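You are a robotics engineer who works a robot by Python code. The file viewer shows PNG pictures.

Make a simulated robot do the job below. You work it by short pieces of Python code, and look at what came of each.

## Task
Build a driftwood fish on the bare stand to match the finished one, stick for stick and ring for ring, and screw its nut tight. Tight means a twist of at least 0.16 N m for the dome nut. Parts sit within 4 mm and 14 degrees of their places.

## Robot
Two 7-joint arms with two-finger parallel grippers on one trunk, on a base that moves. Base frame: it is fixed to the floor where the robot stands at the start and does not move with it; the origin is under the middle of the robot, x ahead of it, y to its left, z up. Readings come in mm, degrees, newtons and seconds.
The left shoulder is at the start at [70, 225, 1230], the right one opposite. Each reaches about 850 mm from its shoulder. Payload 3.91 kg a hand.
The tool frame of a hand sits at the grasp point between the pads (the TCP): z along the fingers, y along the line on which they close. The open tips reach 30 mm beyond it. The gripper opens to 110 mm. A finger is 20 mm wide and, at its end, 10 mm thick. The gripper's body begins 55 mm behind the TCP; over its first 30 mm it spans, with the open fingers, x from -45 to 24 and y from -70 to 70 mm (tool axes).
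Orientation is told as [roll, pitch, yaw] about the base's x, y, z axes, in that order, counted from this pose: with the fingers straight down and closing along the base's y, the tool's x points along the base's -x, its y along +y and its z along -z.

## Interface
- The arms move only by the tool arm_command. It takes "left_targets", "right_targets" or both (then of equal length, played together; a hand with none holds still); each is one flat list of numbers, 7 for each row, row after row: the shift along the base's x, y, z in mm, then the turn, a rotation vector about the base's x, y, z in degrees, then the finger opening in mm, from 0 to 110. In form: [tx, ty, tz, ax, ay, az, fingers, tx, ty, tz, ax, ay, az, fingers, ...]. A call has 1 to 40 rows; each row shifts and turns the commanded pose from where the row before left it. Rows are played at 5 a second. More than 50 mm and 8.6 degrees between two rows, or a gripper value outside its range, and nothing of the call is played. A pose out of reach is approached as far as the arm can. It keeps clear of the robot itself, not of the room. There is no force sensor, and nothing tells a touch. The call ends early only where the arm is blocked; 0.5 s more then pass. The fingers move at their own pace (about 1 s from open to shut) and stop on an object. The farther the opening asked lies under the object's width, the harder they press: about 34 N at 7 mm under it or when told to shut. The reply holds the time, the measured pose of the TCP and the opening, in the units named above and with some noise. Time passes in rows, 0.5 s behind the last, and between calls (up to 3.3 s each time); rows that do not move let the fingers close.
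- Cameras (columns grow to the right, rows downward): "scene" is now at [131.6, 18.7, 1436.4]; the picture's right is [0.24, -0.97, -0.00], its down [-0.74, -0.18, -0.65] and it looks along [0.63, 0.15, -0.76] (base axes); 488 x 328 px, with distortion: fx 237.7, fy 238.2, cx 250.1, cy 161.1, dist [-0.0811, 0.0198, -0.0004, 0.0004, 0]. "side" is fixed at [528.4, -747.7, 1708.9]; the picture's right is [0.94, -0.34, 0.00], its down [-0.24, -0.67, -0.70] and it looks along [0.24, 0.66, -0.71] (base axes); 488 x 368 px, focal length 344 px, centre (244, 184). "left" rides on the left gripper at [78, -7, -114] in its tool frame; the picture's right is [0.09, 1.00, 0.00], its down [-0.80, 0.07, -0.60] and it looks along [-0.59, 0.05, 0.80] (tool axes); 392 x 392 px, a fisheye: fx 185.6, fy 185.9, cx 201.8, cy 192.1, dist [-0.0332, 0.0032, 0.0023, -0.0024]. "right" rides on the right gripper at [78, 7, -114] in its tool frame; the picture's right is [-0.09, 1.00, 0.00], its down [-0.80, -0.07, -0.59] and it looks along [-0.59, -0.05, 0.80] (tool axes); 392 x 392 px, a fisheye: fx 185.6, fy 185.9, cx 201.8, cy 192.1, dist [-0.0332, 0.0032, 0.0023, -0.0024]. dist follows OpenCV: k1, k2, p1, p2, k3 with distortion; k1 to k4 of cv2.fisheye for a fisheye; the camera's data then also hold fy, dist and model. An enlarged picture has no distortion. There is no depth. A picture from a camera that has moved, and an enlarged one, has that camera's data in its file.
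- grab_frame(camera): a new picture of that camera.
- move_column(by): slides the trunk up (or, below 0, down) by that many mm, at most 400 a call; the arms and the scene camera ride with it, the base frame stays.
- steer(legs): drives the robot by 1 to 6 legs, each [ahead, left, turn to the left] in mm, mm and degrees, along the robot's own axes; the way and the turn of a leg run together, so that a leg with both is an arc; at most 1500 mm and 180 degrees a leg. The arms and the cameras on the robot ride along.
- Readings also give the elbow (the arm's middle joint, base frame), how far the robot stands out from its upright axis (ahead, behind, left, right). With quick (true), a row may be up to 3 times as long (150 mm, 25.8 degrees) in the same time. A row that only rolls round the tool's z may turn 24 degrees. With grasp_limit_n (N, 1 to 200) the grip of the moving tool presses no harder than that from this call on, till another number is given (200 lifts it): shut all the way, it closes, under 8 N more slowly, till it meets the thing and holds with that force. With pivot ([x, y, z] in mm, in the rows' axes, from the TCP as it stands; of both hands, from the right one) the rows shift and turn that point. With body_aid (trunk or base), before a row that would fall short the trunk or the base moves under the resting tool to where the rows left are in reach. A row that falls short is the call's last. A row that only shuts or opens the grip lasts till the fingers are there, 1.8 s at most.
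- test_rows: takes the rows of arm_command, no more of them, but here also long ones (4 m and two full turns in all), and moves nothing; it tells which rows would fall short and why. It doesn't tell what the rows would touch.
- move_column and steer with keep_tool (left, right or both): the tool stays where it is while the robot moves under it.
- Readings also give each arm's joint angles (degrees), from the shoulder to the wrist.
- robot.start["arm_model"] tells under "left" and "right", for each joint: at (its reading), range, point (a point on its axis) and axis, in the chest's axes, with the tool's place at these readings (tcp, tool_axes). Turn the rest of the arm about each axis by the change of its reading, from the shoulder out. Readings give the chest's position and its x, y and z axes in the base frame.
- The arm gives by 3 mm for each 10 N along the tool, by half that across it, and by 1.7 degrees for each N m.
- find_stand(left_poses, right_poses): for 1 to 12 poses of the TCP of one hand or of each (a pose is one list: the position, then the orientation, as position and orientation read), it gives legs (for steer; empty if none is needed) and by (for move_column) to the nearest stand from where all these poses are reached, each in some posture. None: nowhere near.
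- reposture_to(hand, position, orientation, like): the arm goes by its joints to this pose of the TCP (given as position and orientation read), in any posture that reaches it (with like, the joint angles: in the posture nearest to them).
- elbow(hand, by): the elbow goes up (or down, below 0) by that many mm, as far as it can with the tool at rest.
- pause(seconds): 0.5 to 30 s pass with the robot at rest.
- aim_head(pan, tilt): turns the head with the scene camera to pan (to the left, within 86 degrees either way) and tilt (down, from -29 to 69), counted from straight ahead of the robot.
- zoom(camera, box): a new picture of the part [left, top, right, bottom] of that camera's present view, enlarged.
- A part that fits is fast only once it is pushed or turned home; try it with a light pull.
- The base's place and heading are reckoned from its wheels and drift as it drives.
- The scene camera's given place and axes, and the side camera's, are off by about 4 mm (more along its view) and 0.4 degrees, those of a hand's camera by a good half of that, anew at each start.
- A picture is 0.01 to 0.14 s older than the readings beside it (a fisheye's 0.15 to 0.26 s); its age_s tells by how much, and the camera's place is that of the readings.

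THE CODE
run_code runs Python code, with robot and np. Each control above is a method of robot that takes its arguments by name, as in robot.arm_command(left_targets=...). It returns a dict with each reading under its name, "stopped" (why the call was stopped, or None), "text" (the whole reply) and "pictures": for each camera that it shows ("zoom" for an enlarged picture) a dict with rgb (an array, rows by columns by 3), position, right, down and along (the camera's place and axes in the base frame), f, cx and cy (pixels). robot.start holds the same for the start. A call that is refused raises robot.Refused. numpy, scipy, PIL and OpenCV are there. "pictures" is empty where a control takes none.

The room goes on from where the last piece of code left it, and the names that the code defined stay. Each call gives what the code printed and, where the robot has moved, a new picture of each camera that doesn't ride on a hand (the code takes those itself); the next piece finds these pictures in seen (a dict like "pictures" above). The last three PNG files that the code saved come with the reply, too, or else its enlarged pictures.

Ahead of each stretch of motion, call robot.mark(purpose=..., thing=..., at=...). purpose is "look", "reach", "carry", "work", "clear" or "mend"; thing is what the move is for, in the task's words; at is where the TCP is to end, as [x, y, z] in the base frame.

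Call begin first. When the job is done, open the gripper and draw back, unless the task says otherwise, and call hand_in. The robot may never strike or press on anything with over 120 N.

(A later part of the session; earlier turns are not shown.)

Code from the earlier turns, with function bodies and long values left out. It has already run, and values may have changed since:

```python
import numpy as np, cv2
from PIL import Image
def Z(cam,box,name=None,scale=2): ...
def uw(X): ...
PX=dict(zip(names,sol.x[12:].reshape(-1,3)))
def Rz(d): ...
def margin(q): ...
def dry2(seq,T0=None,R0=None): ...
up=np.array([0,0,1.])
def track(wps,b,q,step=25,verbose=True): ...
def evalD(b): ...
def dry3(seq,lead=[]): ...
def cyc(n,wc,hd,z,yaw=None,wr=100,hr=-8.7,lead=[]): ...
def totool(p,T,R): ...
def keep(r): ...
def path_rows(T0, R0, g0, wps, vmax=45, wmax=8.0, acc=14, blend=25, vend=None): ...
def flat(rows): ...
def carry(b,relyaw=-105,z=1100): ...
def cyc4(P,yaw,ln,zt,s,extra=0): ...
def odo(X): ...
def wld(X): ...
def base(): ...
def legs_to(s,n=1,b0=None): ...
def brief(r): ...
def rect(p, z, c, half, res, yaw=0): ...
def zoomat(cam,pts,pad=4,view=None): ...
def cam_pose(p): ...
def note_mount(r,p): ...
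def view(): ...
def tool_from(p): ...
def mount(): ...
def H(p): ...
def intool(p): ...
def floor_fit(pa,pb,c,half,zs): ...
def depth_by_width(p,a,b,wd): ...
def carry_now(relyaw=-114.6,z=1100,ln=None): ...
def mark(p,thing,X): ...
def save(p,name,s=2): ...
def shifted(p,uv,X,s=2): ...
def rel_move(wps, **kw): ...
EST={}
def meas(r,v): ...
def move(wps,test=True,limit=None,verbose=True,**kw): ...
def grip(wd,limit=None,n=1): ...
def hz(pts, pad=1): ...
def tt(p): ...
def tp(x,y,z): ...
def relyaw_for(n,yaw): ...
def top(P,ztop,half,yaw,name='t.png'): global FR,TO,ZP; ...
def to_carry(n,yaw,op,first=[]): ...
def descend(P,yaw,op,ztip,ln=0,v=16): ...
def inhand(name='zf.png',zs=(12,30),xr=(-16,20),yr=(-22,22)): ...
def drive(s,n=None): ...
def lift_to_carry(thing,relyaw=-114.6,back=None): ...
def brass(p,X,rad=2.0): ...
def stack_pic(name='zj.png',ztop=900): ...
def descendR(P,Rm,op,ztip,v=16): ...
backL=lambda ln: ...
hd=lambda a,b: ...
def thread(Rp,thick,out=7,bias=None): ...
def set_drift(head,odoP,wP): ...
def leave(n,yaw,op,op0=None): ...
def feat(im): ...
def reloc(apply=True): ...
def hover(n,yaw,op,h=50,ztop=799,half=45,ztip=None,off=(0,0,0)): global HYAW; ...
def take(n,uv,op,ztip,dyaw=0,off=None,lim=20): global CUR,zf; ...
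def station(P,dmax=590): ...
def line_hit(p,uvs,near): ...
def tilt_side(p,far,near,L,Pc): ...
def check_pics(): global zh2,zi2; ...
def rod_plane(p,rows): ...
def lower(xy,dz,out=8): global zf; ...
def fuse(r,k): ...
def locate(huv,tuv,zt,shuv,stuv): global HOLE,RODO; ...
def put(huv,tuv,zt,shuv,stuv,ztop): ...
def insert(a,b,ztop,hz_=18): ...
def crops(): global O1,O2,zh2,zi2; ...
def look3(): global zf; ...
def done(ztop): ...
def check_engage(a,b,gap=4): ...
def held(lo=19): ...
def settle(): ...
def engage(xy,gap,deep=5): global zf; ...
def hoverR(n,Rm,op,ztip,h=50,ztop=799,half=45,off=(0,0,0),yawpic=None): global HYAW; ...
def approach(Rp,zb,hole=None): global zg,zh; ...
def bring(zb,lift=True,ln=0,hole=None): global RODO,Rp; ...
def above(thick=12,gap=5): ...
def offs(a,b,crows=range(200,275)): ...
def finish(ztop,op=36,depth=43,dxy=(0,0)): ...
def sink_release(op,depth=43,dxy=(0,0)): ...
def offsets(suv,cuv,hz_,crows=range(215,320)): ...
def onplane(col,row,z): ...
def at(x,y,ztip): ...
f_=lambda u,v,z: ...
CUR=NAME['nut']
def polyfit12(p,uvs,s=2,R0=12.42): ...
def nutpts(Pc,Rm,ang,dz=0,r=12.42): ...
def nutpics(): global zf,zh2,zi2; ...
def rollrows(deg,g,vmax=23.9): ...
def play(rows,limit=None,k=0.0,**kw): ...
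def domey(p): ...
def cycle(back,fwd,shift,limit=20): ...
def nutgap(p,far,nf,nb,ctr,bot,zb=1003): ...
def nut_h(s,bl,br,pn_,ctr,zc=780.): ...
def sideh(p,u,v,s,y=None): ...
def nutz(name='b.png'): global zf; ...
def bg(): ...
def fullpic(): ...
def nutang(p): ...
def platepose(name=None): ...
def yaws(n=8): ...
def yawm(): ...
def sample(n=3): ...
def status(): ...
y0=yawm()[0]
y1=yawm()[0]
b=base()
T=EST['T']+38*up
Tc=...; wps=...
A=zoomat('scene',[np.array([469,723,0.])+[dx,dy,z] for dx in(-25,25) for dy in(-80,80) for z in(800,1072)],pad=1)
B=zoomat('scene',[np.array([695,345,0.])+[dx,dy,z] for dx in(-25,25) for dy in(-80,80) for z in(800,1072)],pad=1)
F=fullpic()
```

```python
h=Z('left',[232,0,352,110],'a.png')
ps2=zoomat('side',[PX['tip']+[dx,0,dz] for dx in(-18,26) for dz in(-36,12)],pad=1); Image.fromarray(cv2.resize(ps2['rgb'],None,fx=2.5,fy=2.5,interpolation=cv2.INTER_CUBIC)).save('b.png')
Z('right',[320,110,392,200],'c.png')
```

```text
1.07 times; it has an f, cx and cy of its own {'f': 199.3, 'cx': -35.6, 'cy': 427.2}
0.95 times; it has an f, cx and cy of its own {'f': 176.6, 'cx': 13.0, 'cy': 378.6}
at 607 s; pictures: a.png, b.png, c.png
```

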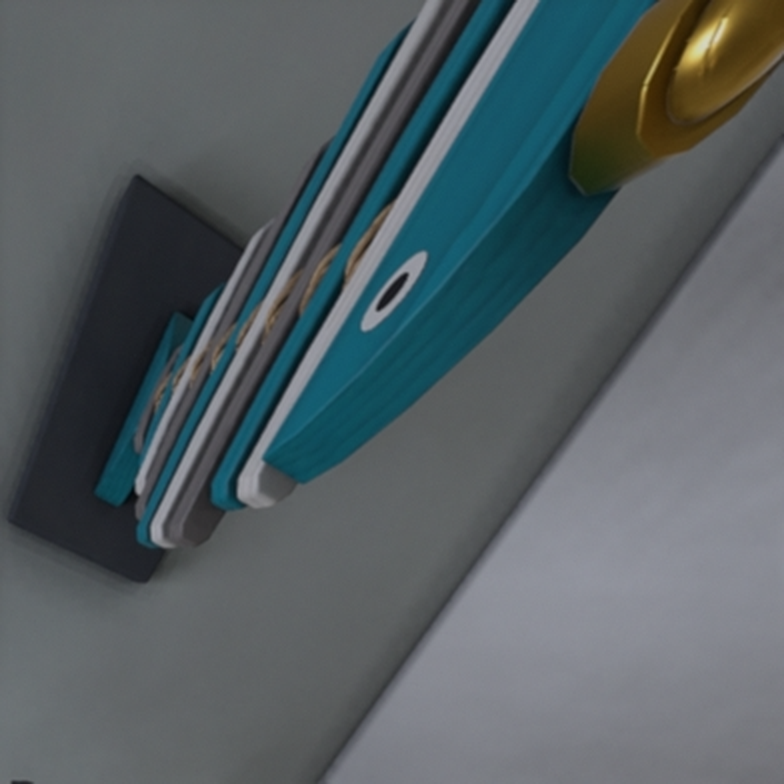

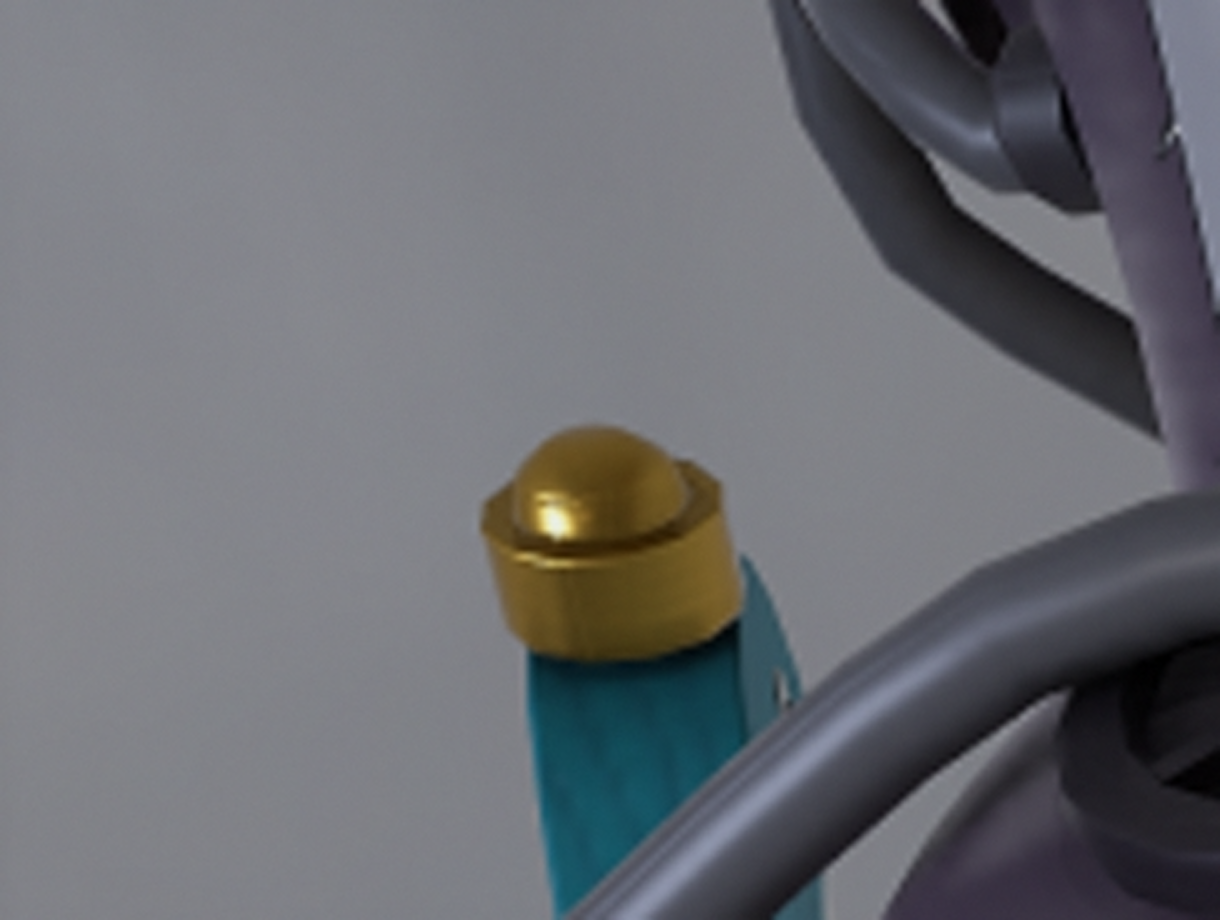

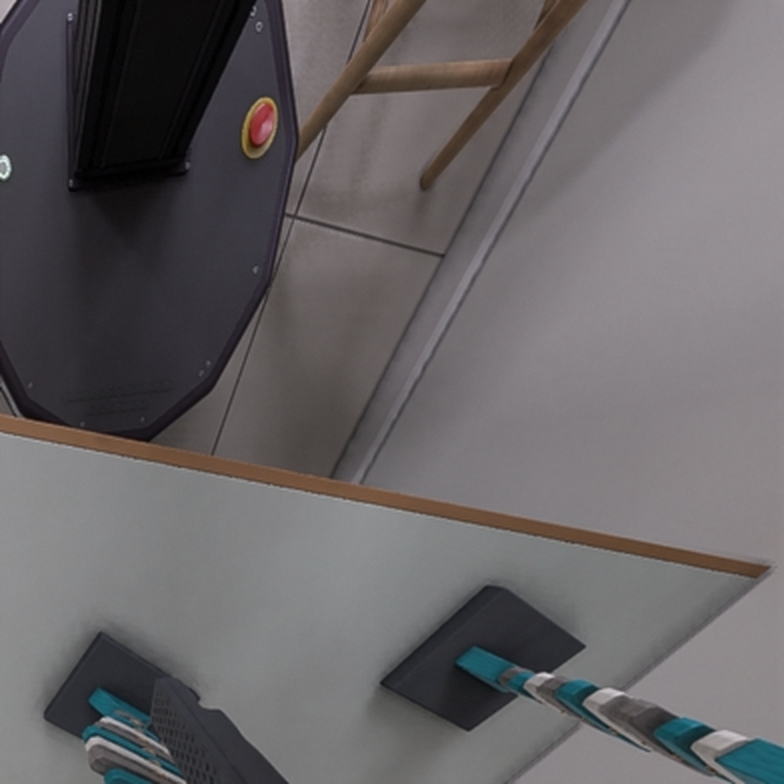

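Request:
hand_in()

```text
Handed in.
```

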